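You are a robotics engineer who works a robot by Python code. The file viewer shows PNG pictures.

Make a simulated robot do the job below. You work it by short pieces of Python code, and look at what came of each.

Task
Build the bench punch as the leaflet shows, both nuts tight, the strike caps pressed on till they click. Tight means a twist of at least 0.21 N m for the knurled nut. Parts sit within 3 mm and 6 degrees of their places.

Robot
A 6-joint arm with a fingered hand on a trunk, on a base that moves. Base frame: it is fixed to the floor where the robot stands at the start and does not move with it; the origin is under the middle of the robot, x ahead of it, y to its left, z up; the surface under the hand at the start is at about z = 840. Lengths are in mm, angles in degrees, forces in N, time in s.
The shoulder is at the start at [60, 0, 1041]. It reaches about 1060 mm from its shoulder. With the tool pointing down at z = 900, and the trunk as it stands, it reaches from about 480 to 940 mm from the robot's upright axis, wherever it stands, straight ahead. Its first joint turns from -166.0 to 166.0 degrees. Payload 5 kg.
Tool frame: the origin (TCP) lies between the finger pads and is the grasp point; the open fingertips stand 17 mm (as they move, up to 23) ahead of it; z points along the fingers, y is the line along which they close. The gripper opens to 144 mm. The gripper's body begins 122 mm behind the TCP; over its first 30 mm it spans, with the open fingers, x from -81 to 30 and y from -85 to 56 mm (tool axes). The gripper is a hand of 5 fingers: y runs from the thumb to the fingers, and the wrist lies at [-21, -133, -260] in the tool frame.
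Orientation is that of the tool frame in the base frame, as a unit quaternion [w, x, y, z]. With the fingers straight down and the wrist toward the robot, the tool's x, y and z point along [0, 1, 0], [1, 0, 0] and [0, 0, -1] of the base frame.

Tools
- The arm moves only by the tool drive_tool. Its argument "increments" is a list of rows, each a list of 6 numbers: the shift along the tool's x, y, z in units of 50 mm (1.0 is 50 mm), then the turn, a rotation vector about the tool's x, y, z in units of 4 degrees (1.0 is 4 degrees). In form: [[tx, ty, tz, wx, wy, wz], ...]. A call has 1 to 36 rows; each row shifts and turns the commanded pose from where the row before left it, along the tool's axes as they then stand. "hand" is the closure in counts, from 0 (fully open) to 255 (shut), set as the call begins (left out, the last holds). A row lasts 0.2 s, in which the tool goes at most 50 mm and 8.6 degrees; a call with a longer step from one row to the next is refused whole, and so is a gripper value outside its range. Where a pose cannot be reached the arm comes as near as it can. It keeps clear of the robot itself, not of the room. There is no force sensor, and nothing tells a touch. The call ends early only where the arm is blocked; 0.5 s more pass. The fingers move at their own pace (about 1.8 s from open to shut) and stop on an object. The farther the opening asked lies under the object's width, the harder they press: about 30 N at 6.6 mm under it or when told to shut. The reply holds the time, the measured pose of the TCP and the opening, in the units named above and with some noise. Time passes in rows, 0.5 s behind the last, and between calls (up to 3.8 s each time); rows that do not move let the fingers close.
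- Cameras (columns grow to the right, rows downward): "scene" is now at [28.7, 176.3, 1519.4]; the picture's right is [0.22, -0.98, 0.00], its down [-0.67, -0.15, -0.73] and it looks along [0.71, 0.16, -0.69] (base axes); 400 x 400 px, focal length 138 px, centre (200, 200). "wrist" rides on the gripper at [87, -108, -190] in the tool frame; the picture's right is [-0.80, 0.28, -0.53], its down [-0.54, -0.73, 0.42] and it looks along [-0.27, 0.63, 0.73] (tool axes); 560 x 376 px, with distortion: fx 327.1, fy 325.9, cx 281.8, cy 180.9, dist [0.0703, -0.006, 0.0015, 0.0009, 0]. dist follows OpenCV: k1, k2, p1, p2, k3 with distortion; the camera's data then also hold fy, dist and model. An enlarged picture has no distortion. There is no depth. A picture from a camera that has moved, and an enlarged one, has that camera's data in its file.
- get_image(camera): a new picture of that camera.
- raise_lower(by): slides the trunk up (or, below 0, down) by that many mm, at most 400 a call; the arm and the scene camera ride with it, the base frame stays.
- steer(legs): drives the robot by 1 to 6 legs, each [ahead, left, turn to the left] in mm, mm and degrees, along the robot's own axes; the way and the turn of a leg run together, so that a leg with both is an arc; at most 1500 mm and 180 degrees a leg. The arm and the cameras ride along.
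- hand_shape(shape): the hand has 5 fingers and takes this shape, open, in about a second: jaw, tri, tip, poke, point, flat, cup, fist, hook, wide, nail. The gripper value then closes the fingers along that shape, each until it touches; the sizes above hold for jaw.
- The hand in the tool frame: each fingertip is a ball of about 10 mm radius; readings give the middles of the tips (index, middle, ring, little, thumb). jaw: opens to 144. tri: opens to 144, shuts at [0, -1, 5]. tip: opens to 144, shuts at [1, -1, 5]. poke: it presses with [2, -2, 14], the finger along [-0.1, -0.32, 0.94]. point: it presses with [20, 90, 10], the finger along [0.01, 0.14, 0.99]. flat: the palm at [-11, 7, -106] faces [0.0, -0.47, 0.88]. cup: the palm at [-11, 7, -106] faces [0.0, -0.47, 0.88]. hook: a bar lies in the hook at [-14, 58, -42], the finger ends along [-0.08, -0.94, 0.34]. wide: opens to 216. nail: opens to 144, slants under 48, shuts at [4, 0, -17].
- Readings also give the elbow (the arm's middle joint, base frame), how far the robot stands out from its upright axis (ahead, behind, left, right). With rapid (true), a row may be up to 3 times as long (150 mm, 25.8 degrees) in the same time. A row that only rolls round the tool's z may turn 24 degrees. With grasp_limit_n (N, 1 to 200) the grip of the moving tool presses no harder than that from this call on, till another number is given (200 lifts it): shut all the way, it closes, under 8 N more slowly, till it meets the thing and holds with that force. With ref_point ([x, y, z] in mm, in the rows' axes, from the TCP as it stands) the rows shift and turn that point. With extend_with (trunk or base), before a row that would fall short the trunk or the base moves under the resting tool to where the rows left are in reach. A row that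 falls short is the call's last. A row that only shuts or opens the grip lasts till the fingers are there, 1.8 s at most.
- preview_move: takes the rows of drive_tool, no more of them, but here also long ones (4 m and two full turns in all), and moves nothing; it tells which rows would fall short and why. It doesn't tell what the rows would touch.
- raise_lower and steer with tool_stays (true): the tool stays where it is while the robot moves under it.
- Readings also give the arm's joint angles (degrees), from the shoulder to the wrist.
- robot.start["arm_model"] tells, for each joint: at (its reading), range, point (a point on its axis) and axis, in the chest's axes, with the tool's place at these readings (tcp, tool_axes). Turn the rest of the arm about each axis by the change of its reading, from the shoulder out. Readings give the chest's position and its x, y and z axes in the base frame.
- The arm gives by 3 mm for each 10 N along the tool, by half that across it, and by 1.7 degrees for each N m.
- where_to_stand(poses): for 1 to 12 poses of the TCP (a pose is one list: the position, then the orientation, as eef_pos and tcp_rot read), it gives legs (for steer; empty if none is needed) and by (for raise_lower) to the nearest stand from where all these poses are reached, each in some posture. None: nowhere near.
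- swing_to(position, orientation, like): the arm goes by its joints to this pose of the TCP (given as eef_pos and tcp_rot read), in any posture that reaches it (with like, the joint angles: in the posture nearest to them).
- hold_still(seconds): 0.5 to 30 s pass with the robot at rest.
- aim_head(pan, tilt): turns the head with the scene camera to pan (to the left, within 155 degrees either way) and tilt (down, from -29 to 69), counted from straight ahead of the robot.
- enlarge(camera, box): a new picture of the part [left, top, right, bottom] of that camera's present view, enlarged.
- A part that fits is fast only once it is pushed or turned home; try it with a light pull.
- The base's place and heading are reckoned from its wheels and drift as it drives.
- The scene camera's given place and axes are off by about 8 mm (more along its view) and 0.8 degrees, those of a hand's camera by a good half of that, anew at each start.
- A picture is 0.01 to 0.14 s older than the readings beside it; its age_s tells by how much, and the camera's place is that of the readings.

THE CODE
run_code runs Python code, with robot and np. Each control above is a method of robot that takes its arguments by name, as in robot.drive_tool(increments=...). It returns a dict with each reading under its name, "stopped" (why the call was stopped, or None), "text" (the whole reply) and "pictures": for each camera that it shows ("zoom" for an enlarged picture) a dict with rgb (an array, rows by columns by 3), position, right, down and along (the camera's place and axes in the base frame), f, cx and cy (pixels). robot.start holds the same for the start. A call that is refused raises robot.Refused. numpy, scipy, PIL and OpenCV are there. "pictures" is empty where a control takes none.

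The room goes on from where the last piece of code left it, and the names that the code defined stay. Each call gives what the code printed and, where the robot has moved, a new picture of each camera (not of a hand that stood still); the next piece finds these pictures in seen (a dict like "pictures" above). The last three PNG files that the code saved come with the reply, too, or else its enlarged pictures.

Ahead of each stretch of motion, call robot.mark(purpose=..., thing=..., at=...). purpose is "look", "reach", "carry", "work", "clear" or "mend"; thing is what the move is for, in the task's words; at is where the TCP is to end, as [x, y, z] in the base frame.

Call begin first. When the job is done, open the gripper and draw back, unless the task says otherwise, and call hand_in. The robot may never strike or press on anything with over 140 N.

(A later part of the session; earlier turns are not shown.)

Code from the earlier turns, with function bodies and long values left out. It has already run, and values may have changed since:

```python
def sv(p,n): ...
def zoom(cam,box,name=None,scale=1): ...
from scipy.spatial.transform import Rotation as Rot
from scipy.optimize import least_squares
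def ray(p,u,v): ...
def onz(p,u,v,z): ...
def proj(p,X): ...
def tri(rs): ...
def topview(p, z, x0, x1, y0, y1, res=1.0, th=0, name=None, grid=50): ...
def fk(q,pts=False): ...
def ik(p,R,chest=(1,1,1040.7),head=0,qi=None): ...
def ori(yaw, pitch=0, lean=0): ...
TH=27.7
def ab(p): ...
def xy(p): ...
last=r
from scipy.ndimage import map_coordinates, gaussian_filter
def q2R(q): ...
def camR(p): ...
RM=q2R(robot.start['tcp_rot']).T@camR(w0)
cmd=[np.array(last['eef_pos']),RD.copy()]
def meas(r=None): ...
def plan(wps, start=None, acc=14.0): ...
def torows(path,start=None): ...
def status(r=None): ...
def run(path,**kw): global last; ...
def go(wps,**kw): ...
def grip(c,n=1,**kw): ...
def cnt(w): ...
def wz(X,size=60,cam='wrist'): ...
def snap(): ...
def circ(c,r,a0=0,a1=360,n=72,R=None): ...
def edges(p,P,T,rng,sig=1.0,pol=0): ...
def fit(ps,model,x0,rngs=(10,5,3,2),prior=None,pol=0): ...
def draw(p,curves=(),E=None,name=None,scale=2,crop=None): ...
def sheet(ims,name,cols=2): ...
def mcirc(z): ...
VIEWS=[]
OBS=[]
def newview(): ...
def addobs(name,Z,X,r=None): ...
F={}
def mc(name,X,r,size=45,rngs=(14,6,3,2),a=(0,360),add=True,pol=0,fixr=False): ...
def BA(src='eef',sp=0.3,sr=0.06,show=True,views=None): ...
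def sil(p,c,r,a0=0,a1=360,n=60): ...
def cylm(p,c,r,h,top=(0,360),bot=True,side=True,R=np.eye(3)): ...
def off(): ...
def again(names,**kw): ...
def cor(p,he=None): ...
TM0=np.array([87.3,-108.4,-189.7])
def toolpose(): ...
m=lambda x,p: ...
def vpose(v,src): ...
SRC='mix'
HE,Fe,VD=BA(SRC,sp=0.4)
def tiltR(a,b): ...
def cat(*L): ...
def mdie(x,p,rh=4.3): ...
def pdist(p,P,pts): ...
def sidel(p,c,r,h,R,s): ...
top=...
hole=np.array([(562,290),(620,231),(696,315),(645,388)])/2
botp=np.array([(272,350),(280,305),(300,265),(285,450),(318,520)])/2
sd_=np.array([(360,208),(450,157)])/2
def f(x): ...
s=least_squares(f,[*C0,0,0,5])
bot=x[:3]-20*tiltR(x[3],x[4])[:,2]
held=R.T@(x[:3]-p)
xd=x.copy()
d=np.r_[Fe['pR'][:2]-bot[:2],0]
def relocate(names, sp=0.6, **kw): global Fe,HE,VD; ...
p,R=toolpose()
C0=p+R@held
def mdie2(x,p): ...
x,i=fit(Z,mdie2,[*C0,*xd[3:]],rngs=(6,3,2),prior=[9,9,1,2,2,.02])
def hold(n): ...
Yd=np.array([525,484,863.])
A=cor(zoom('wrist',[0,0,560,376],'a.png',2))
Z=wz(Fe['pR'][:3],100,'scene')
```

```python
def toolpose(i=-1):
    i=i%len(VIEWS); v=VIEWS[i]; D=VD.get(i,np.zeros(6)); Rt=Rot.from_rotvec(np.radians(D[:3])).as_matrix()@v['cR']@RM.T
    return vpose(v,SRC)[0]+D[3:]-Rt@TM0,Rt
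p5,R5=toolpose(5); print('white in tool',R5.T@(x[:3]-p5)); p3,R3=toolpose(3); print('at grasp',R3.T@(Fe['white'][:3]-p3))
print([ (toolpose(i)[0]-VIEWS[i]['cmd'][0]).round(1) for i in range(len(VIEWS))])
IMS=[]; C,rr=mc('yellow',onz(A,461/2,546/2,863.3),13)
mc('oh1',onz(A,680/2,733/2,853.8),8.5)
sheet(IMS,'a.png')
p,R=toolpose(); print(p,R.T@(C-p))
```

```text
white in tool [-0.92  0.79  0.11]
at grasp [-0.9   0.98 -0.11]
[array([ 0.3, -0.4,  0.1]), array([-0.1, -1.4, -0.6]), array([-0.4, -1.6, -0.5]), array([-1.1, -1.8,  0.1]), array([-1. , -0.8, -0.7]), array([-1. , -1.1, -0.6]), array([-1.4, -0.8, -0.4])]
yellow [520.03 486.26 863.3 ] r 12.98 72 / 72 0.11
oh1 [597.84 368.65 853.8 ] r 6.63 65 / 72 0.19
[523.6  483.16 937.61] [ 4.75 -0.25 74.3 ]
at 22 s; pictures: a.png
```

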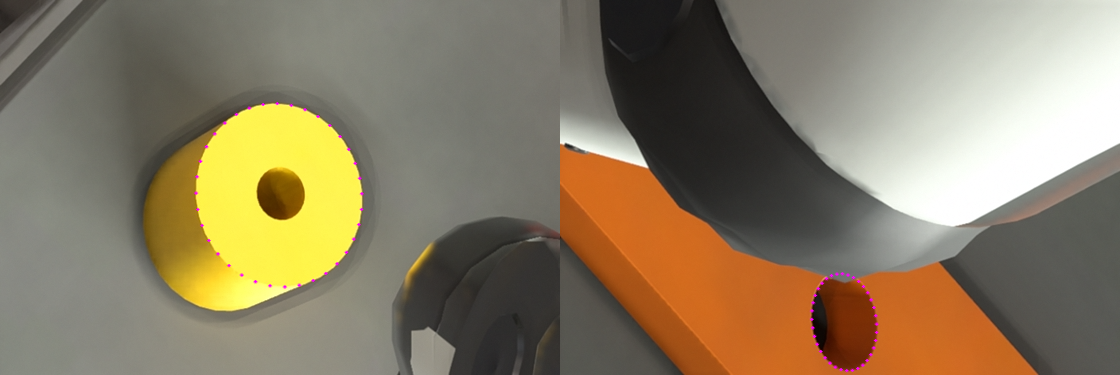

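```python
OBS[:]=[(a,'oh2' if b=='oh1' else b,c,d) for a,b,c,d in OBS]; F['oh2']=F.pop('oh1')
OFF=np.array([-0.9,-1.1,-0.45])
G=np.array([-0.85,0.8,0.])
Rg=ori(43); tgt=C-Rg@G-OFF
go([(tgt+[0,0,25],Rg,35,20),(tgt,Rg,20)])
grip(255,2,grasp_limit_n=12); print(last['fingertips'])
newview(); IMS=[]
C2,_=mc('yellow',C,13,rngs=(10,5,3,2),add=False); p,R=toolpose(); held=R.T@(C2-p); print(held)
sheet(IMS,'a.png')
assert 15<last['width']<22
hov=Fe['pM'][:3]+[0,0,23.5]-Rg@held-OFF
robot.mark(purpose='carry',thing='yellow die',at=[float(v) for v in hov-[0,0,7]])
go([(cmd[0]+[0,0,60],Rg,40,40),((550,330,1005),Rg,45,70),(np.r_[hov[:2],1005],Rg,45,25),(hov,Rg,30)])
newview(); A=cor(zoom('wrist',[130,120,400,330],'b.png',2))
Z=wz(cmd[0]+[0,0,20],130,'scene'); draw(Z,[],name='c.png',scale=2.);
```

```text
t 23.2 pos [518.6 486.3 862.1] meas-cmd [-1.17 -1.14 -1.65] rot [-0.06  0.15  0.08] w 39.5 stop None
t 24.9 pos [518.5 486.3 862.5] meas-cmd [-1.27 -1.14 -1.25] rot [-0.06  0.15  0.08] w 18.8 stop None
[[12.4, 14.8, 5.2], [-11.7, 17.8, 5.4], [-34.7, -9.7, -80.9], [-51.3, -11.0, -90.9], [-1.1, -22.3, 3.4]]
view 7 cam in tool [  86.55 -108.82 -191.32] drot [-0.16  0.01  0.03]
yellow [518.92 486.13 863.3 ] r 13.03 28 / 72 0.55
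[0.21 0.65 0.14]
t 28.5 pos [587.6 134.4 896.8] meas-cmd [-1.23 -2.07 -0.15] rot [-0.06  0.15  0.08] w 17.3 stop None
view 8 cam in tool [  87.52 -109.42 -189.72] drot [-0.04  0.11  0.06]
at 29 s; pictures: scene, wrist, a.png, b.png, c.png
```

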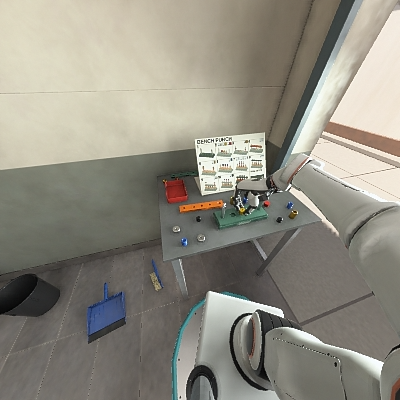

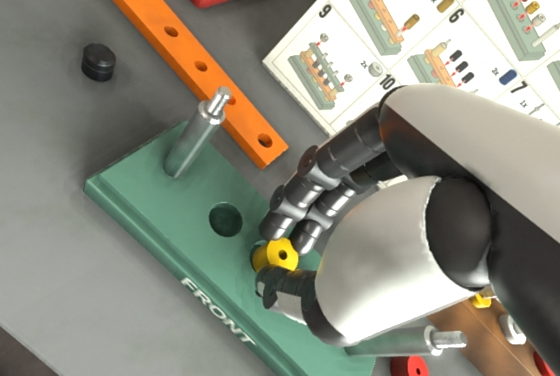

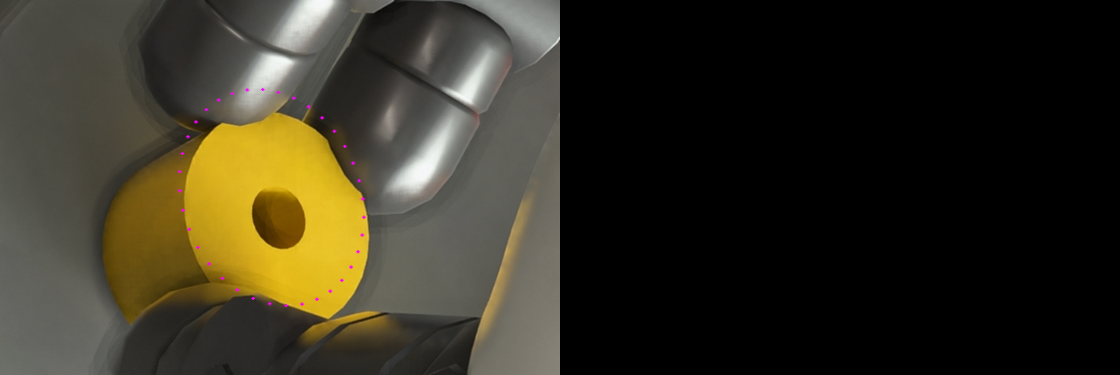

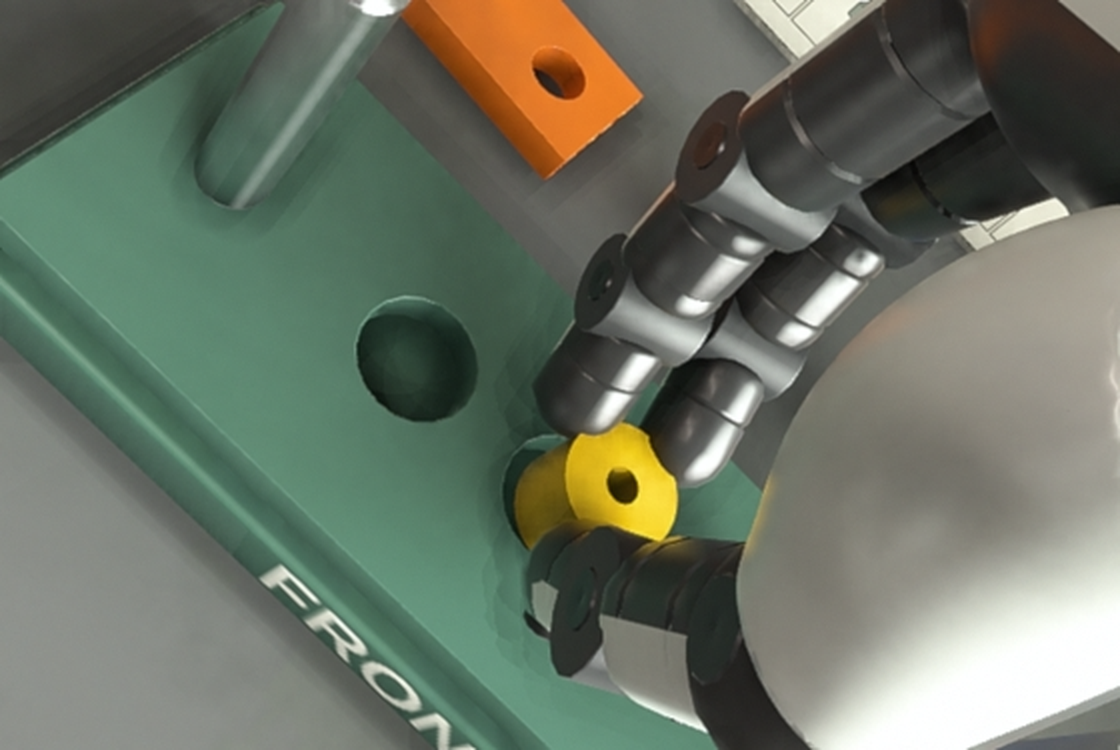

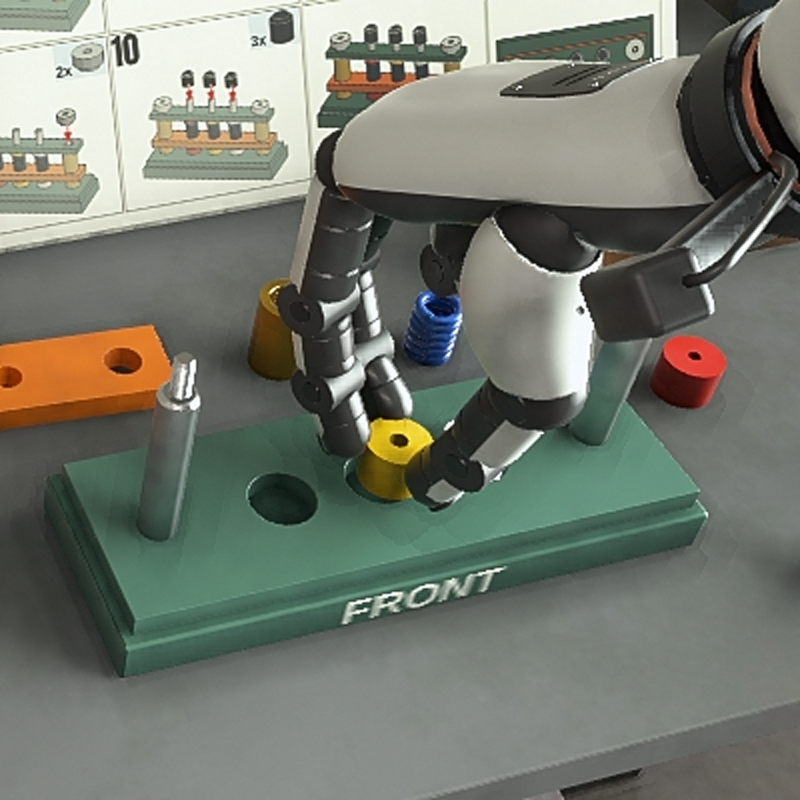

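```python
def search(p,model,x0,rng=4.,step=0.2,clip=10):
    im=p.get('_f')
    if im is None: im=p['_f']=gaussian_filter(p['rgb'].astype(float),(1,1,0))
    g=gaussian_filter(im,(0.7,0.7,0)); gy,gx=np.gradient(g,axis=(0,1))
    x0=np.array(x0,float); P,T=model(x0,p); uv=proj(p,P); t=proj(p,P+.05*T)-uv; t/=np.linalg.norm(t,axis=1)[:,None]; n=np.c_[-t[:,1],t[:,0]]
    Jx=proj(p,P+[1,0,0])-uv; Jy=proj(p,P+[0,1,0])-uv; best=(-1,0,0); H,W=im.shape[:2]
    for dx in np.arange(-rng,rng+.01,step):
        dy=np.arange(-rng,rng+.01,step); U=uv[None]+dx*Jx[None]+dy[:,None,None]*Jy[None]
        c=np.clip(U[...,0].astype(int),0,W-1); r=np.clip(U[...,1].astype(int),0,H-1)
        gn=np.linalg.norm(gx[r,c]*n[None,:,0,None]+gy[r,c]*n[None,:,1,None],axis=-1); gt=np.linalg.norm(gx[r,c]*t[None,:,0,None]+gy[r,c]*t[None,:,1,None],axis=-1)
        s=np.clip(gn-2*gt,0,clip).sum(1); k=s.argmax()
        if s[k]>best[0]: best=(s[k],dx,dy[k])
    x0[0]+=best[1];x0[1]+=best[2]; return x0
def mc(name,X,r,size=45,rngs=(4,3,2),a=(0,360),add=True,pol=0,fixr=False,srch=4):
    Z=wz(X,size); z=X[2]; m=lambda x,p: circ([x[0],x[1],z],x[2],*a)
    x0=search(Z,m,[X[0],X[1],r],srch) if srch else [X[0],X[1],r]
    x,info=fit(Z,m,x0,rngs=rngs,pol=pol,prior=[99,99,0.002 if fixr else 1])
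    C=np.r_[x[:2],z]; print(name,C,'r',round(x[2],2),info['inl'],'/',info['n'],round(info['med'],2))
    if add and info['inl']>0.45*info['n']: addobs(name,Z,C,x[2]); F.setdefault(name,np.r_[C,x[2]])
    IMS.append(draw(Z,[circ(C,x[2],*a,n=36)],scale=1)); return C,x[2]
def vpose(v,src):
    Rt=v['cR']@RM.T
    if src=='cam': return v['cp'],v['cR']
    if src=='eef': return v['p']+Rt@TM0,v['cR']
    if src=='cmd' : return v['cmd'][0]+OFF+Rt@TM0,v['cR']
    if src=='mix': return 0.6*v['cp']+0.4*(v['p']+Rt@TM0),v['cR']
    if src=='all': return 0.3*v['cp']+0.2*(v['p']+Rt@TM0)+0.5*(v['cmd'][0]+OFF+Rt@TM0),v['cR']
IMS=[]; again(['pL','oh5','oh2']); 
X=Fe['pL'][:3]+(Fe['pL']-Fe['pM'])[:3]*0; 
for s_ in('cam','eef','cmd','mix','all'): BA(s_,show=2)
SRC='all'; HE,Fe,VD=BA(SRC,sp=0.35)
def fitdie(rh,C0,x0=None,bot=True):
    Z=wz(C0-[0,0,8],45)
    m=(lambda x,p:cat(cylm(p,x[:3],13,20 if bot else 12,bot=bot,R=tiltR(x[3],x[4])),circ(x[:3],x[5],n=40,R=tiltR(x[3],x[4]))))
    x=search(Z,lambda x,p:cat(circ(x[:3],13),circ(x[:3],rh,n=50)),[*C0,0,0,rh])
    x,i=fit(Z,m,x,rngs=(3,3,2,2),prior=[9,9,.5,1.5,1.5,1]); print('die',x,i['inl'],i['n'],round(i['med'],2))
    return x,Z,m
p,R=toolpose(); x,Z,m=fitdie(3.2,p+R@G)
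bot=x[:3]-20*tiltR(x[3],x[4])[:,2]; print('bottom',bot,'pocket',Fe['pM'],last['fingertips'],R.T@(x[:3]-p))
draw(Z,[m(x,Z),circ(Fe['pM'][:3],13.6)],name='a.png',scale=2);
```

```text
pL [568.68 172.49 872.68] r 13.66 47 / 72 0.64
oh5 [651.68 243.35 854.07] r 8.41 72 / 72 0.23
oh2 [597.41 370.14 853.8 ] r 6.76 63 / 72 0.17
cam cost 41.1 nobs 31 HE [-0.63  0.34  0.15 -2.85 -3.66 -0.33] sd [0.13 0.14 0.08 2.24 1.8  2.78]
eef cost 38.4 nobs 31 HE [-0.37  0.19  0.03 -2.36 -2.78  0.01] sd [0.13 0.14 0.07 2.18 1.77 2.73]
cmd cost 30.2 nobs 31 HE [-0.34  0.27  0.19 -1.91 -2.37  0.4 ] sd [0.13 0.14 0.08 2.16 1.76 2.71]
mix cost 31.1 nobs 31 HE [-0.54  0.29  0.11 -2.84 -3.31 -0.3 ] sd [0.13 0.14 0.07 2.22 1.78 2.77]
all cost 25.8 nobs 31 HE [-0.43  0.28  0.15 -2.37 -2.75  0.03] sd [0.13 0.14 0.07 2.17 1.76 2.73]
all cost 25.2 nobs 31 HE [-0.44  0.27  0.15 -2.34 -2.79  0.05] sd [0.13 0.14 0.08 2.19 1.78 2.73]
   long1 [678.75 176.7  880.99  12.87] [0.57 0.61 3.74 0.1 ]
   oh2 [596.56 369.26 855.8    6.65] [0.85 0.76 3.7  0.05]
   oh4 [630.82 293.1  854.45   6.68] [0.62 0.78 3.8  0.04]
   oh5 [651.81 244.21 854.5    8.44] [0.59 0.7  3.78 0.04]
   pL [568.72 173.25 872.92  13.66] [0.63 0.66 3.72 0.04]
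   pM [588.05 135.86 873.1   13.62] [0.62 0.64 3.71 0.04]
   pR [607.44  98.57 873.15  13.62] [0.63 0.64 3.71 0.04]
   red [699.51  -1.51 863.25  13.  ] [0.72 0.66 3.76 0.05]
   white [649.39 -31.1  863.81  12.96] [0.92 0.66 3.81 0.07]
  v 0 [-0.01 -0.03  0.03  0.14  0.    0.17]
  v 1 [-0.02  0.   -0.07  0.15  0.11 -0.18]
  v 2 [ 0.    0.   -0.    0.    0.15 -0.11]
  v 3 [ 0.02 -0.01  0.01  0.01  0.04  0.23]
  v 4 [-0.    0.01 -0.01 -0.06  0.03 -0.08]
  v 5 [-0.07  0.03 -0.01 -0.   -0.26 -0.31]
  v 6 [-0.   -0.01  0.    0.04 -0.    0.08]
  v 8 [ 0.02 -0.01  0.04 -0.31 -0.09  0.19]
die [587.12 132.81 896.72  -1.08   1.46   3.74] 105 136 0.14
bottom [586.61 132.43 876.73] pocket [588.05 135.86 873.1   13.62] [[12.3, 14.3, 5.1], [-11.9, 17.2, 5.0], [-34.8, -5.7, -93.6], [-51.8, -7.5, -99.0], [0.4, -21.2, 3.9]] [-1.48 -1.37  0.08]
at 29 s; pictures: a.png
```

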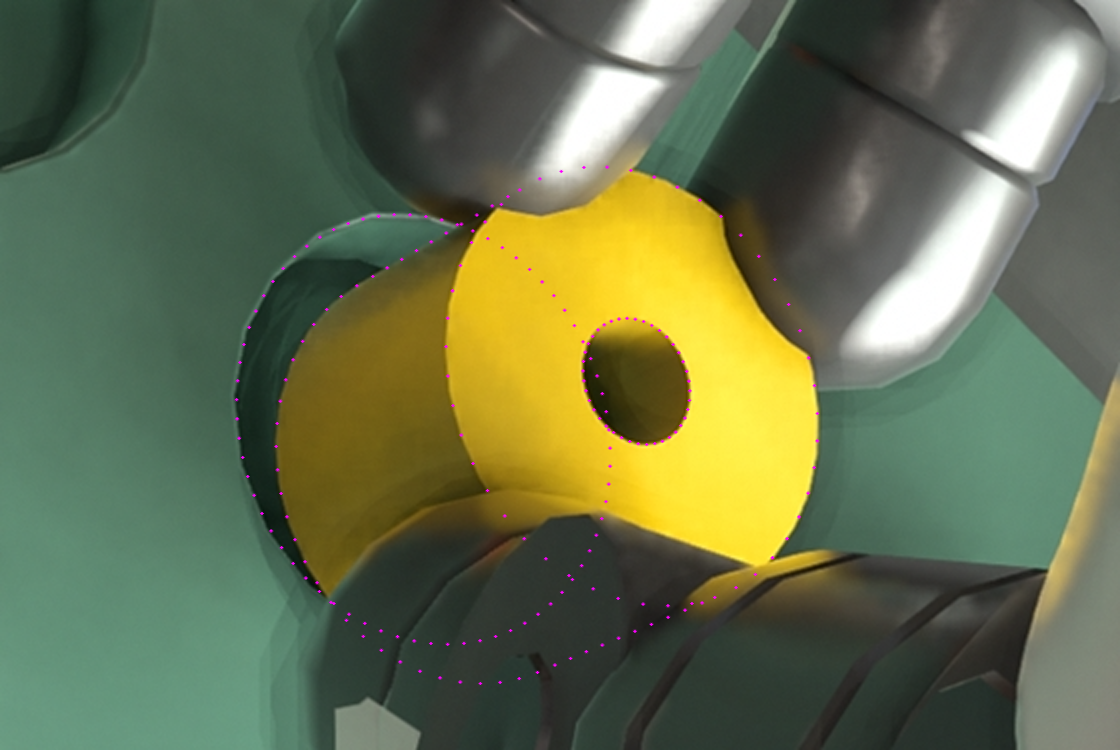

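```python
held=R.T@(x[:3]-p); d=np.r_[Fe['pM'][:2]-bot[:2],0]; gap=bot[2]-Fe['pM'][2]
go([(cmd[0]+d-[0,0,1],None,3,0),(cmd[0]+d-[0,0,gap+4],None,2.5)])
newview(); IMS=[]; relocate(['pL','oh5'],sp=0.35)
p,R=toolpose(); x,Z,m=fitdie(3.74,p+R@held,bot=False); print(R.T@(x[:3]-p),held,Fe['pM'])
draw(Z,[m(x,Z),circ(Fe['pM'][:3],13.6)],name='a.png',scale=1.5);
```

```text
t 29.9 pos [589.6 137.1 888. ] meas-cmd [-0.66 -2.8  -1.33] rot [-0.06  0.15  0.08] w 17.0 stop None
view 9 cam in tool [  89.16 -109.13 -192.32] drot [-0.07 -0.   -0.01]
pL [568.53 173.55 872.92] r 13.49 57 / 72 0.54
oh5 [651.77 244.43 854.5 ] r 8.42 72 / 72 0.25
view corr [-0.03  0.    0.02  0.07 -0.17  0.13] HE [-0.46  0.28  0.14 -2.49 -2.83  0.03]
die [588.63 135.94 889.33  -0.73   1.67   3.74] 77 108 0.15
[-1.19 -1.61  0.01] [-1.48 -1.37  0.08] [588.01 135.93 872.88  13.63]
at 30 s; pictures: scene, wrist, a.png
```

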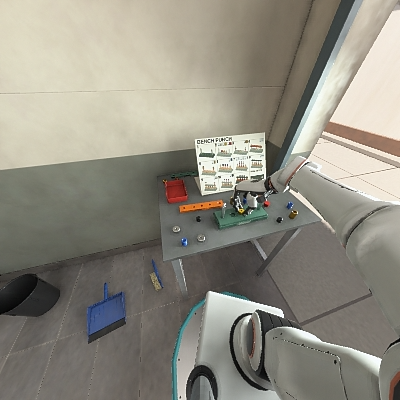

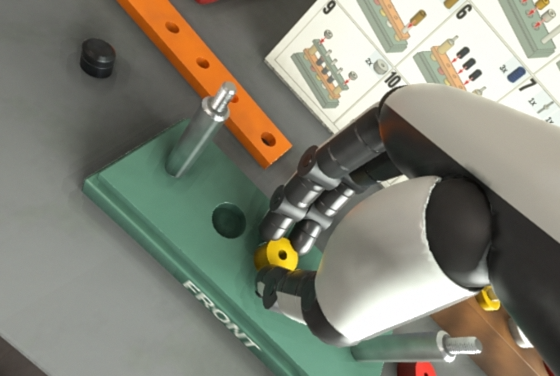

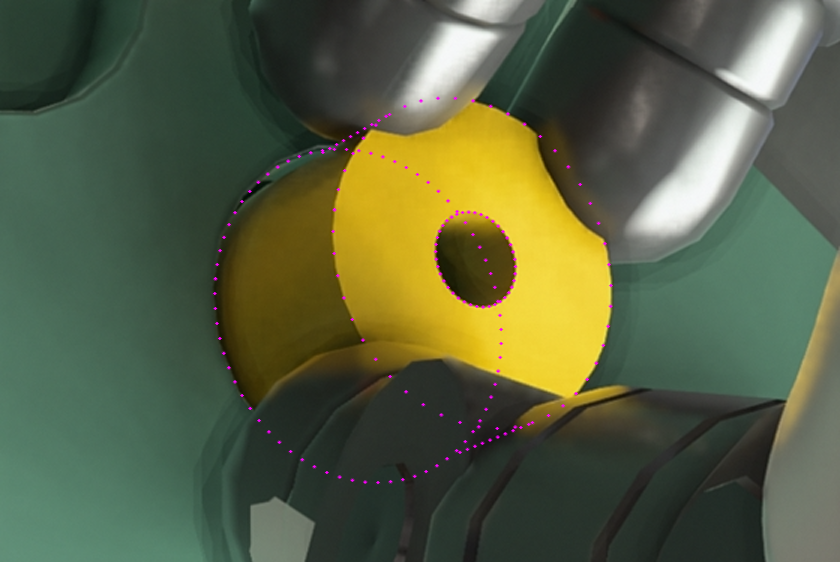

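```python
def L(v): return [float(round(a,1)) for a in v]
robot.mark(purpose='clear',thing='yellow die',at=L([*cmd[0][:2],1000]))
grip(cnt(36),2)
Rg=ori(TH); tgt=Fe['red'][:3]-Rg@G-OFF
robot.mark(purpose='reach',thing='red die',at=L(tgt))
go([(np.r_[cmd[0][:2],1000],cmd[1],40,25),(np.r_[tgt[:2],1000],Rg,40,25),(tgt+[0,0,25],Rg,40,10),(tgt,Rg,20)],hand=cnt(38))
newview(); IMS=[]; again(['red','pL','pM'][:1]); p,R=toolpose()
Z=wz(Fe['pM'][:3],100,'scene'); IMS.append(draw(Z,[],scale=1.4)); 
Z=wz(Fe['pR'][:3],100); IMS.append(draw(Z,[],scale=1)); sheet(IMS,'a.png')
```

```text
t 31.6 pos [589.6 137.1 888.2] meas-cmd [-0.66 -2.8  -1.13] rot [-0.06  0.15  0.08] w 36.8 stop None
t 35.2 pos [697.6  -2.  862.1] meas-cmd [-1.68 -1.96 -1.41] rot [ 0.04 -0.16  0.04] w 38.5 stop None
view 10 cam in tool [  86.75 -109.03 -190.06] drot [0.06 0.09 0.04]
red [699.39  -1.04 863.06] r 13.02 74 / 72 0.07
at 35 s; pictures: scene, wrist, a.png
```

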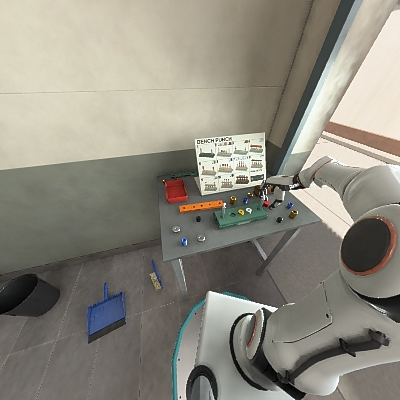

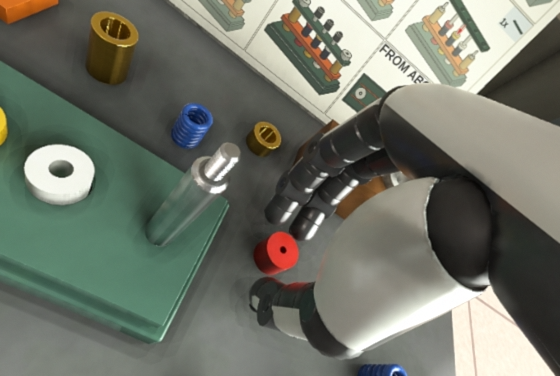

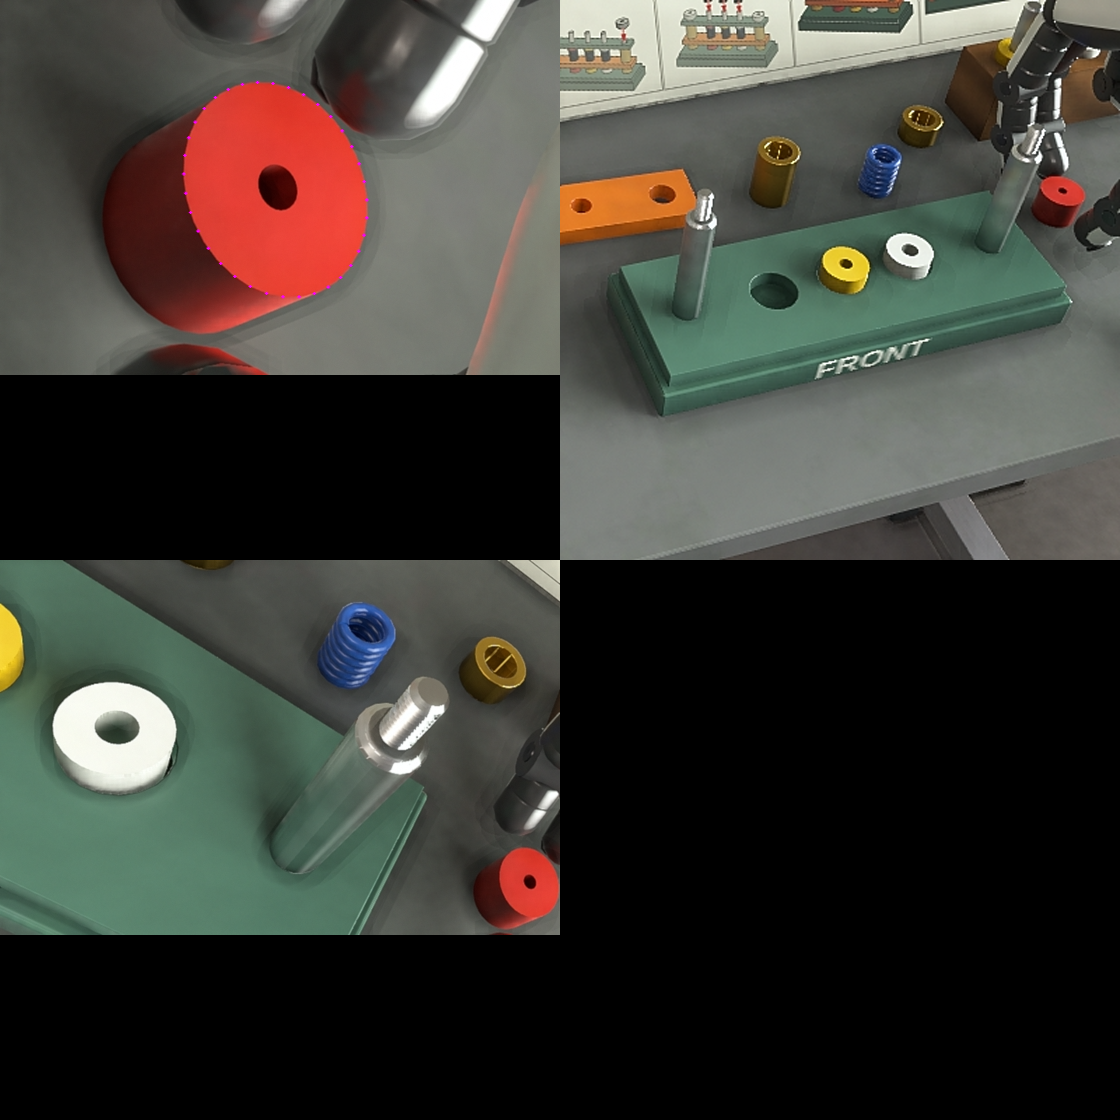

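```python
A=cor(zoom('wrist',[0,0,330,260]))
IMS=[]
mc('wS',Fe['pR'][:3]+[0,0,10],13)
mc('long1',Fe['long1'][:3],12.9); mc('short1',(759.5,80.5,857.5),13,srch=5)
HE,Fe,VD=BA(SRC,sp=0.35)
u=(Fe['pR']-Fe['pL'])[:3]; u[2]=0; print(np.linalg.norm(u),np.degrees(np.arctan2(u[0],-u[1]))); u/=np.linalg.norm(u); ZB=np.mean([Fe[k][2] for k in('pL','pM','pR')])
X=Fe['pM'][:3]+94*u; Z=wz(X+[0,0,55],75)
def mpost(x,p):
    # x,y,r,shoulder h,stud r,stud h, top r
    return cat(cylm(p,[x[0],x[1],ZB+x[3]],x[2],x[3],top=(-90,90)),cylm(p,[x[0],x[1],ZB+x[5]-1.2],x[4],14,top=(-90,90),bot=False),circ([x[0],x[1],ZB+x[5]],x[6],n=30))
x,i=fit(Z,mpost,[X[0],X[1],7.8,72,4,92,3],rngs=(8,5,3,2),prior=[2,2,.5,2,.3,2,.3]); print(X,x,i['inl'],i['n'])
draw(Z,[mpost(x,Z)],name='b.png',scale=2); sheet(IMS,'a.png')
```

```text
wS [606.7  100.33 882.94] r 13.02 67 / 72 0.16
long1 [678.79 177.8  880.79] r 13.08 65 / 72 0.21
short1 [759.84  80.84 857.5 ] r 13.15 71 / 72 0.31
all cost 30.7 nobs 37 HE [-0.41  0.33  0.14 -2.29 -2.84  0.2 ] sd [0.11 0.1  0.06 2.05 1.67 2.69]
   long1 [678.86 176.79 881.44  12.96] [0.46 0.46 3.69 0.05]
   oh2 [596.92 369.34 856.03   6.65] [0.72 0.63 3.68 0.05]
   oh4 [630.98 293.05 854.96   6.67] [0.56 0.58 3.72 0.04]
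   oh5 [651.95 244.21 855.     8.43] [0.51 0.51 3.71 0.03]
   pL [568.94 173.37 873.22  13.63] [0.49 0.49 3.68 0.04]
   pM [588.25 135.99 873.41  13.61] [0.47 0.46 3.68 0.03]
   pR [607.63  98.72 873.46  13.61] [0.46 0.45 3.67 0.04]
   red [699.61  -1.29 863.63  12.99] [0.47 0.45 3.69 0.04]
   short1 [758.53  79.96 859.47  13.03] [0.48 0.46 3.71 0.05]
   white [649.59 -30.84 864.04  12.95] [0.67 0.52 3.79 0.07]
  v 0 [ 0.03 -0.01  0.02  0.09  0.16  0.11]
  v 1 [-0.02  0.01 -0.07  0.08  0.12 -0.2 ]
  v 2 [ 0.01  0.   -0.   -0.01  0.21 -0.08]
  v 3 [ 0.03 -0.01  0.01  0.    0.08  0.28]
  v 4 [ 0.    0.   -0.02 -0.07  0.03 -0.08]
  v 5 [-0.07  0.03 -0.01 -0.01 -0.26 -0.31]
  v 6 [-0.   -0.01  0.    0.04 -0.    0.08]
  v 8 [ 0.04 -0.02  0.04 -0.34 -0.03  0.19]
  v 9 [-0.02 -0.    0.02  0.06 -0.17  0.17]
  v 10 [-0.03 -0.01 -0.01  0.13 -0.14 -0.16]
84.07504387381903 27.396629954286873
[631.51  52.54 873.41] [632.06  51.99   7.97  71.75   4.02  90.75   2.98] 164 194
at 35 s; pictures: b.png, a.png
```

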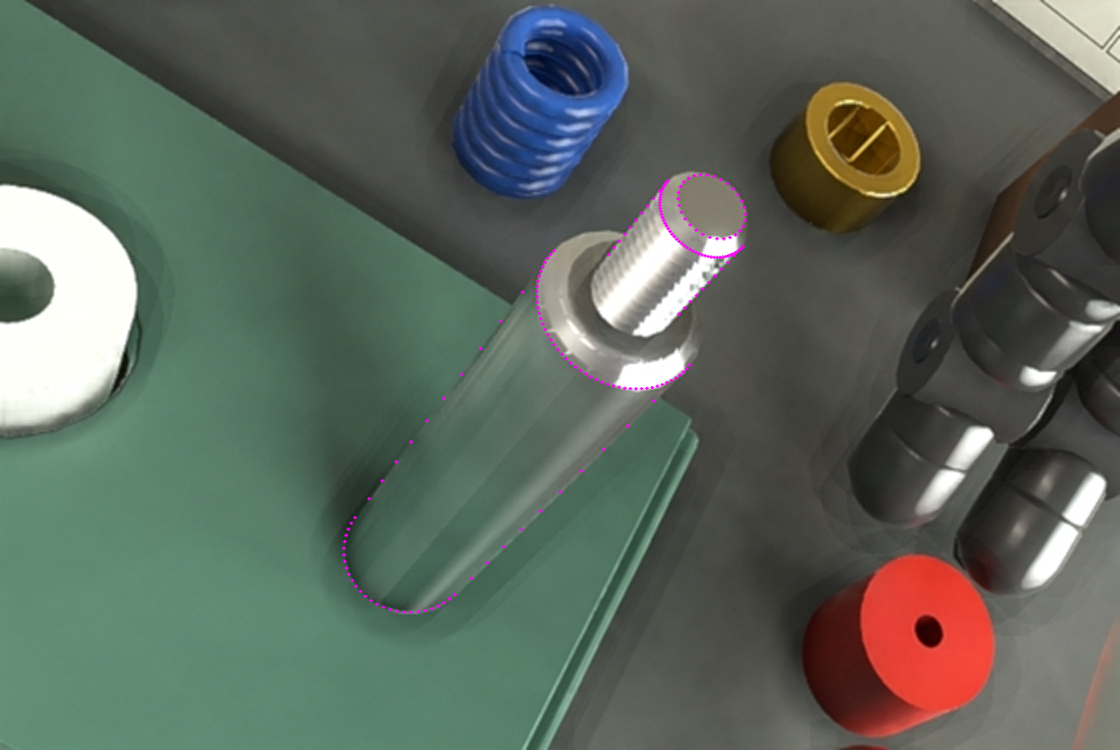

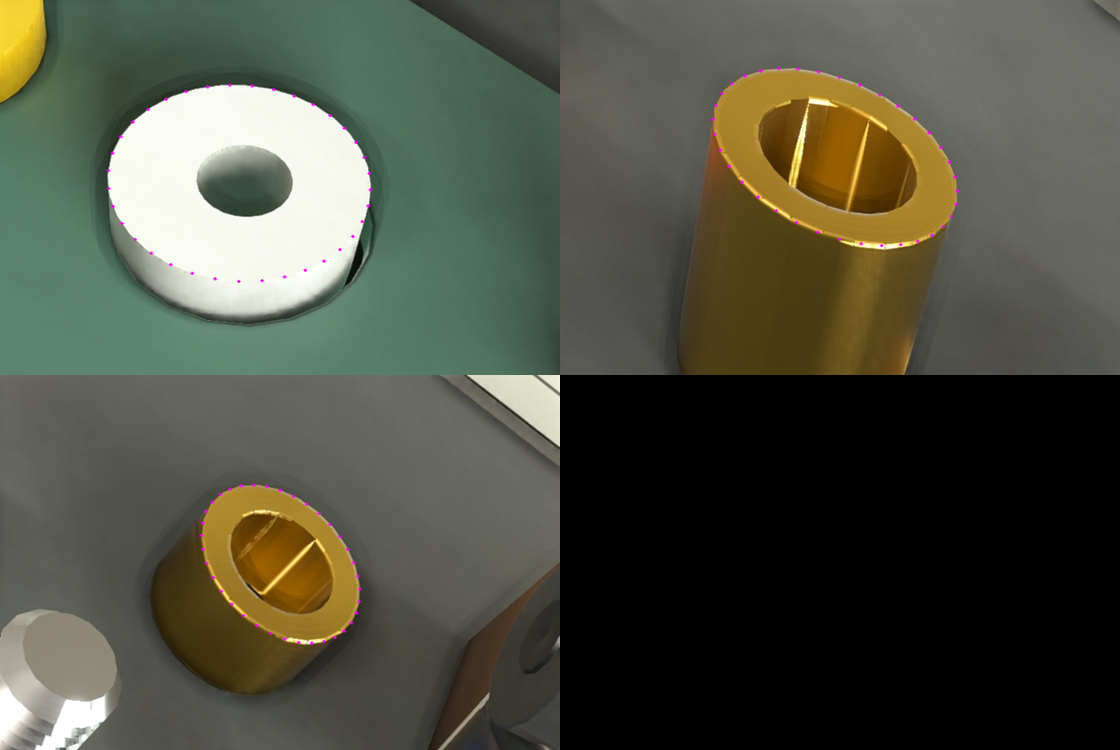

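```python
robot.mark(purpose='reach',thing='red die',at=L(cmd[0]))
grip(255,2,grasp_limit_n=12); print(last['fingertips'])
newview(); p,R=toolpose(); x,Z,m=fitdie(2.75,p+R@G); held=R.T@(x[:3]-p); print(held)
draw(Z,[m(x,Z)],name='a.png',scale=1)
assert 15<last['width']<22
hov=Fe['pL'][:3]+[0,0,23.5]-Rg@held-OFF
robot.mark(purpose='carry',thing='red die',at=L(hov-[0,0,7]))
go([(np.r_[cmd[0][:2],1003],Rg,40,25),(np.r_[hov[:2],1003],Rg,45,25),(hov,Rg,30)])
newview(); IMS=[]; relocate(['oh5','oh4','oh2'],sp=0.35)
p,R=toolpose(); x,Z,m=fitdie(2.75,p+R@held)
bot=x[:3]-20*tiltR(x[3],x[4])[:,2]; print('bottom',bot,'pocket',Fe['pL'],last['fingertips'],R.T@(x[:3]-p))
draw(Z,[m(x,Z),circ(Fe['pL'][:3],13.6)],name='b.png',scale=2);
```

```text
t 37.1 pos [698.4   0.5 861.7] meas-cmd [-0.88  0.54 -1.81] rot [ 0.04 -0.16  0.04] w 14.3 stop None
[[12.2, 14.6, 6.1], [-13.6, 15.7, 6.7], [-34.6, -10.1, -87.0], [-50.8, -10.2, -95.1], [0.6, -21.2, 4.0]]
view 11 cam in tool [  86.53 -109.26 -190.46] drot [ 0.01  0.23 -0.05]
die [697.4   -1.88 863.47  -0.23   0.59   2.74] 105 136 0.07
[-0.77 -1.12 -1.03]
Traceback (most recent call last):
  File "code33", line 6, in <module>
    assert 15<last['width']<22
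           ^^^^^^^^^^^^^^^^^^^
AssertionError
at 37 s; pictures: scene, wrist, a.png
```

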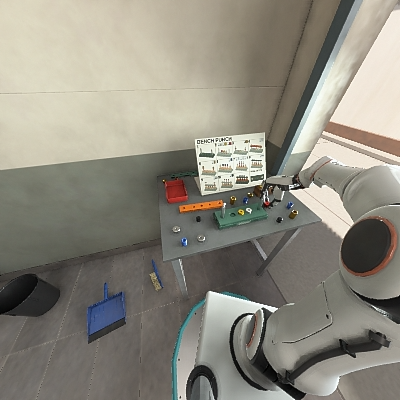

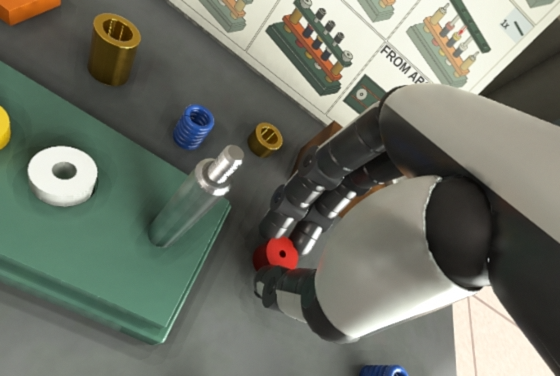

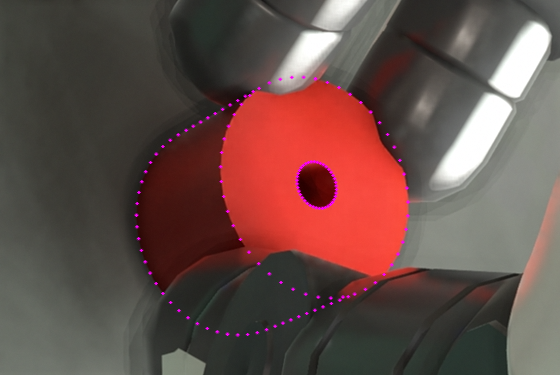

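```python
hov=Fe['pL'][:3]+[0,0,23.5]-Rg@held-OFF
robot.mark(purpose='carry',thing='red die',at=L(hov-[0,0,7]))
go([(np.r_[cmd[0][:2],1003],Rg,40,25),(np.r_[hov[:2],1003],Rg,45,25),(hov,Rg,30)])
newview(); IMS=[]; relocate(['oh5','oh4','oh2'],sp=0.35)
p,R=toolpose(); x,Z,m=fitdie(2.75,p+R@held)
bot=x[:3]-20*tiltR(x[3],x[4])[:,2]; print('bottom',bot,'pocket',Fe['pL'],last['fingertips'],R.T@(x[:3]-p))
draw(Z,[m(x,Z),circ(Fe['pL'][:3],13.6)],name='b.png',scale=2);
```

```text
t 40.4 pos [570.2 174.3 896.4] meas-cmd [-0.28 -1.37  0.25] rot [-0.14  0.22  0.04] w 13.4 stop None
view 12 cam in tool [  86.29 -109.2  -188.55] drot [ 0.22  0.06 -0.02]
oh5 [652.55 244.05 855.  ] r 8.49 52 / 72 0.31
oh4 [631.74 293.17 854.96] r 6.75 63 / 72 0.25
oh2 [597.82 369.87 856.03] r 6.72 63 / 72 0.22
view corr [-0.04  0.02  0.05 -0.04  0.05 -0.3 ] HE [-0.36  0.35  0.12 -2.24 -2.56  0.12]
die [569.36 173.11 896.47  -0.38   2.32   2.73] 98 136 0.12
bottom [568.55 172.98 876.48] pocket [568.95 173.2  873.51  13.62] [[12.9, 14.6, 6.4], [-12.6, 16.8, 6.4], [-34.9, -7.2, -93.4], [-52.3, -7.7, -99.8], [-1.2, -20.9, 4.2]] [-0.9  -0.84 -1.16]
at 40 s; pictures: scene, wrist, b.png
```

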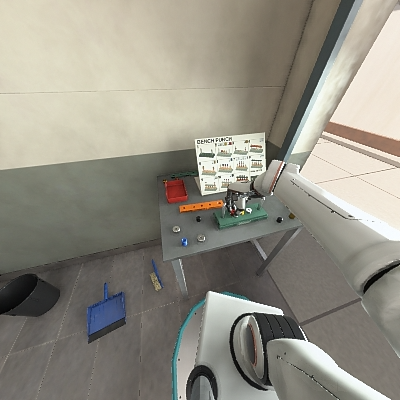

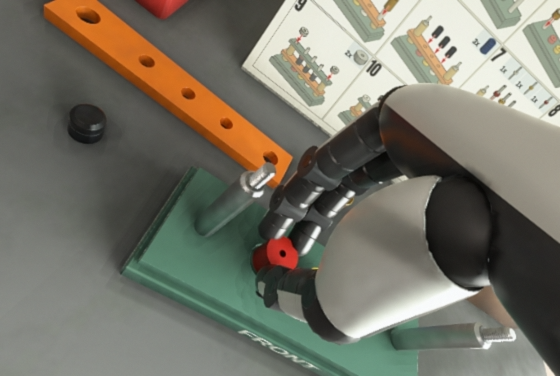

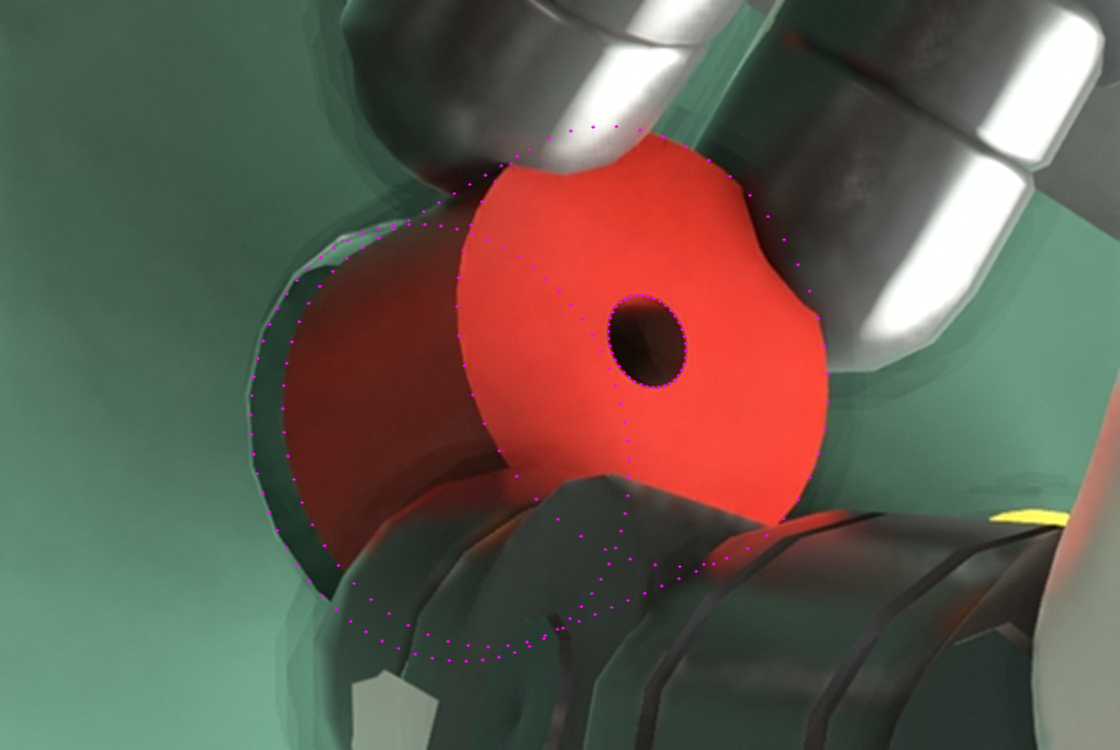

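```python
held=R.T@(x[:3]-p); IMS=[]
Cp,_=mc('pL',Fe['pL'][:3],13.62,a=(75,195),add=False,fixr=True,srch=0.6)
uo=(Fe['oh2']-Fe['oh5'])[:3];uo[2]=0; print(np.linalg.norm(uo)); uo/=np.linalg.norm(uo)
mc('oh1',Fe['oh5'][:3]+190*uo,8.5); mc('oh3',(Fe['oh4']+Fe['oh2'])[:3]/2,6.7)
X=Fe['pM'][:3]-95*u; Z=wz(X+[0,0,50],75); xp,i=fit(Z,mpost,[X[0],X[1],8,71.75,4,90.75,3],rngs=(6,4,3,2),prior=[2,2,.1,.5,.1,.5,.1]); print(X,xp,i['inl'],i['n']); IMS.append(draw(Z,[mpost(xp,Z)],scale=1))
sheet(IMS,'a.png')
d=np.r_[(Cp[:2]+Fe['pL'][:2])/2-bot[:2],0]; gap=bot[2]-Fe['pL'][2]; print(d)
go([(cmd[0]+d-[0,0,1],None,3,0),(cmd[0]+d-[0,0,gap+3.2],None,2.5)])
newview(); relocate(['oh4','oh2','oh1','oh3'],sp=0.35)
p,R=toolpose(); x,Z,m=fitdie(2.74,p+R@held,bot=False); print(R.T@(x[:3]-p),held,Fe['pL'])
draw(Z,[m(x,Z),circ(Fe['pL'][:3],13.6)],name='b.png',scale=1.5);
```

```text
pL [569.02 173.25 873.51] r 13.62 61 / 72 0.32
136.82507904273228
oh1 [576.76 418.6  855.44] r 8.6 64 / 72 0.23
oh3 [614.01 331.21 855.83] r 6.71 62 / 72 0.22
[544.56 220.19 873.68] [544.78 220.42   8.    71.8    3.98  90.74   2.98] 162 194
[0.44 0.24 0.  ]
t 41.3 pos [570.6 175.3 891.1] meas-cmd [-0.32 -0.61  1.13] rot [0.06 0.1  0.04] w 13.4 stop None
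view 13 cam in tool [  87.93 -110.5  -190.14] drot [ 0.    0.09 -0.03]
oh4 [630.05 292.2  855.43] r 6.7 62 / 72 0.23
oh2 [596.41 368.39 856.24] r 6.67 62 / 72 0.22
oh1 [576.16 417.36 855.44] r 8.56 62 / 72 0.24
oh3 [613.22 330.38 855.83] r 6.68 60 / 72 0.23
view corr [ 0.04 -0.04  0.02  0.03  0.09  0.42] HE [-0.39  0.34  0.11 -2.4  -2.7   0.09]
die [569.43 174.02 891.9    0.74   2.85   2.73] 79 108 0.11
[-0.89 -0.81 -1.04] [-0.9  -0.84 -1.16] [568.8  173.25 873.3   13.63]
at 41 s; pictures: scene, wrist, a.png, b.png
```

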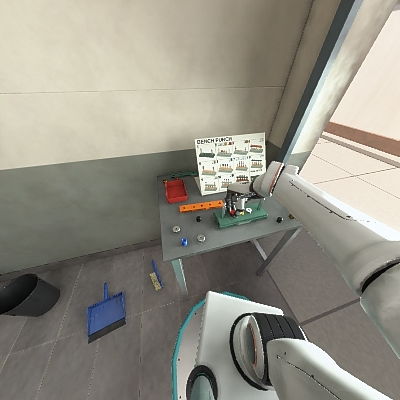

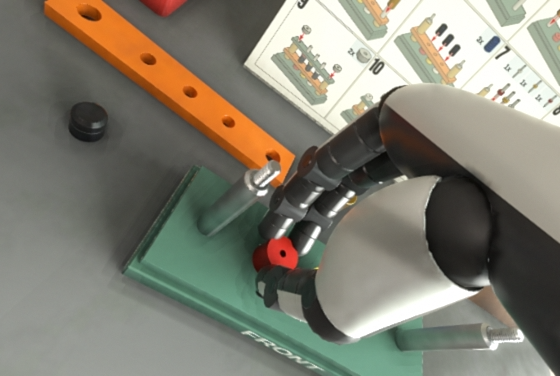

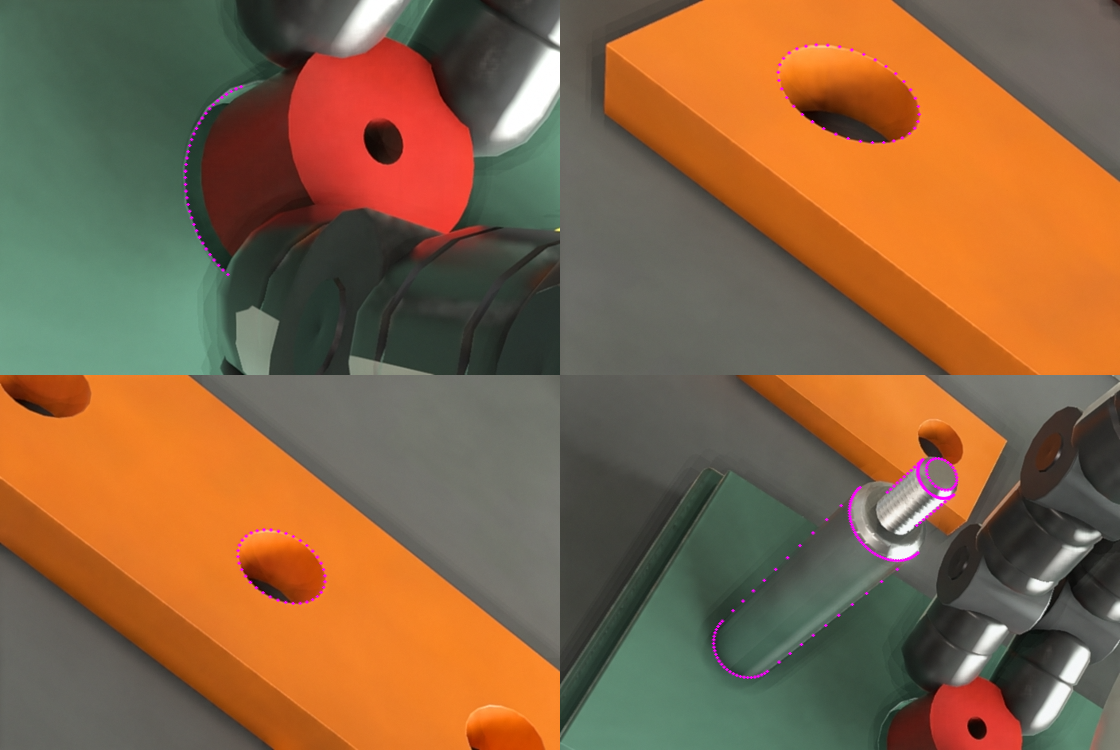

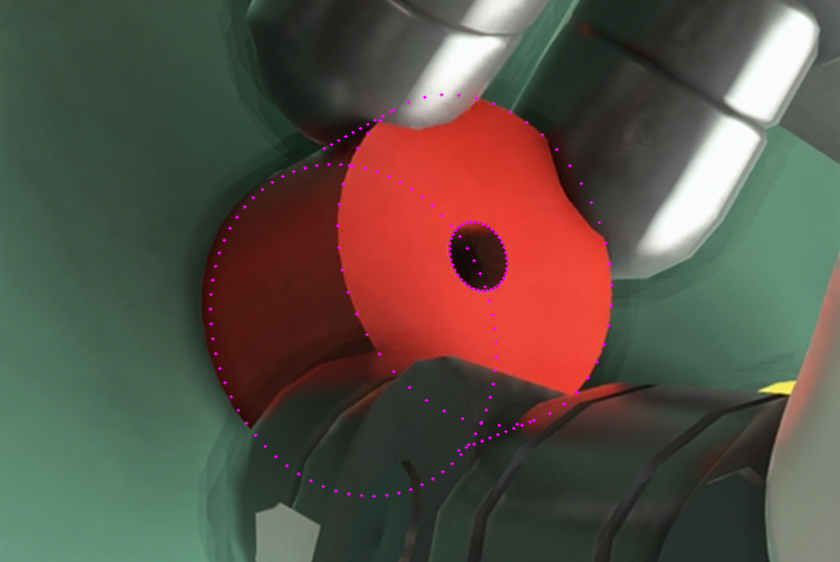

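```python
PL=np.array([544.78,220.42]);PR=np.array([632.06,51.99])
def fitview(items,sp=2.,sr=0.06,it=(5,3,2)):
    # items: list of (centre for zoom,size,model(p)->(P,T)); solves this view's pose against fixed models
    i=len(VIEWS)-1; D0=VD.get(i,np.zeros(6)).copy()
    Zs=[wz(c,s) for c,s,m in items]
    def cams(D):
        VD[i]=D; return [cor(Z) for Z in Zs]
    for Z in Zs: Z['_f']=gaussian_filter(Z['rgb'].astype(float),(1,1,0))
    D=D0
    for rg in it:
        cs=cams(D); E=[edges(c,*m(c),rg) for c,(_,_,m) in zip(cs,items)]
        def f(D):
            cs=cams(D); return np.concatenate([(((proj(c,m(c)[0])-e)*n).sum(1))[ok]*0.5 for c,(_,_,m),(e,n,ok) in zip(cs,items,E)]+[D[:3]/sr*0.6,D[3:]/sp*0.6])
        s=least_squares(f,D,loss='cauchy',f_scale=max(.4,rg/8)); D=s.x
    cs=cams(D); print('view fit',D,'inl',(abs(s.fun)<.5).sum(),len(s.fun))
    return [draw(c,[m(c)],scale=1) for c,(_,_,m) in zip(cs,items)]
def ipost(P): return (np.r_[P,ZB+50],75,lambda p:mpost([P[0],P[1],8,71.75,4,90.75,2.98],p))
def icirc(n): X=Fe[n].copy(); return (X[:3],45,lambda p:circ(X[:3],X[3]))
ims=fitview([ipost(PL),icirc('oh1'),icirc('oh3'),icirc('oh4')],it=(10,6,3,2))
p,R=toolpose(); print('tool-cmd',p-cmd[0]-OFF)
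x,Z,m=fitdie(2.74,p+R@held,bot=True); bot=x[:3]-20*tiltR(x[3],x[4])[:,2]; print(bot,Fe['pL'],R.T@(x[:3]-p),last['fingertips'])
draw(Z,[m(x,Z),circ(Fe['pL'][:3],13.6)],name='b.png',scale=2); draw(Z,[],name='c.png',scale=2);
Z=wz(Fe['pL'][:3],40,'scene'); draw(Z,[],name='a.png',scale=2.5);
```

```text
view fit [ 0.04  0.11  0.11  0.82 -0.24  0.93] inl 343 406
tool-cmd [0.05 0.25 1.5 ]
die [569.69 173.92 892.19   0.85   2.95   2.73] 101 136 0.15
[568.66 174.22 872.21] [568.8  173.25 873.3   13.63] [-0.83 -0.87 -1.16] [[12.5, 14.0, 5.7], [-12.6, 16.8, 6.4], [-34.9, -7.2, -93.4], [-52.3, -7.7, -99.8], [-1.2, -20.9, 4.2]]
at 41 s; pictures: b.png, c.png, a.png
```

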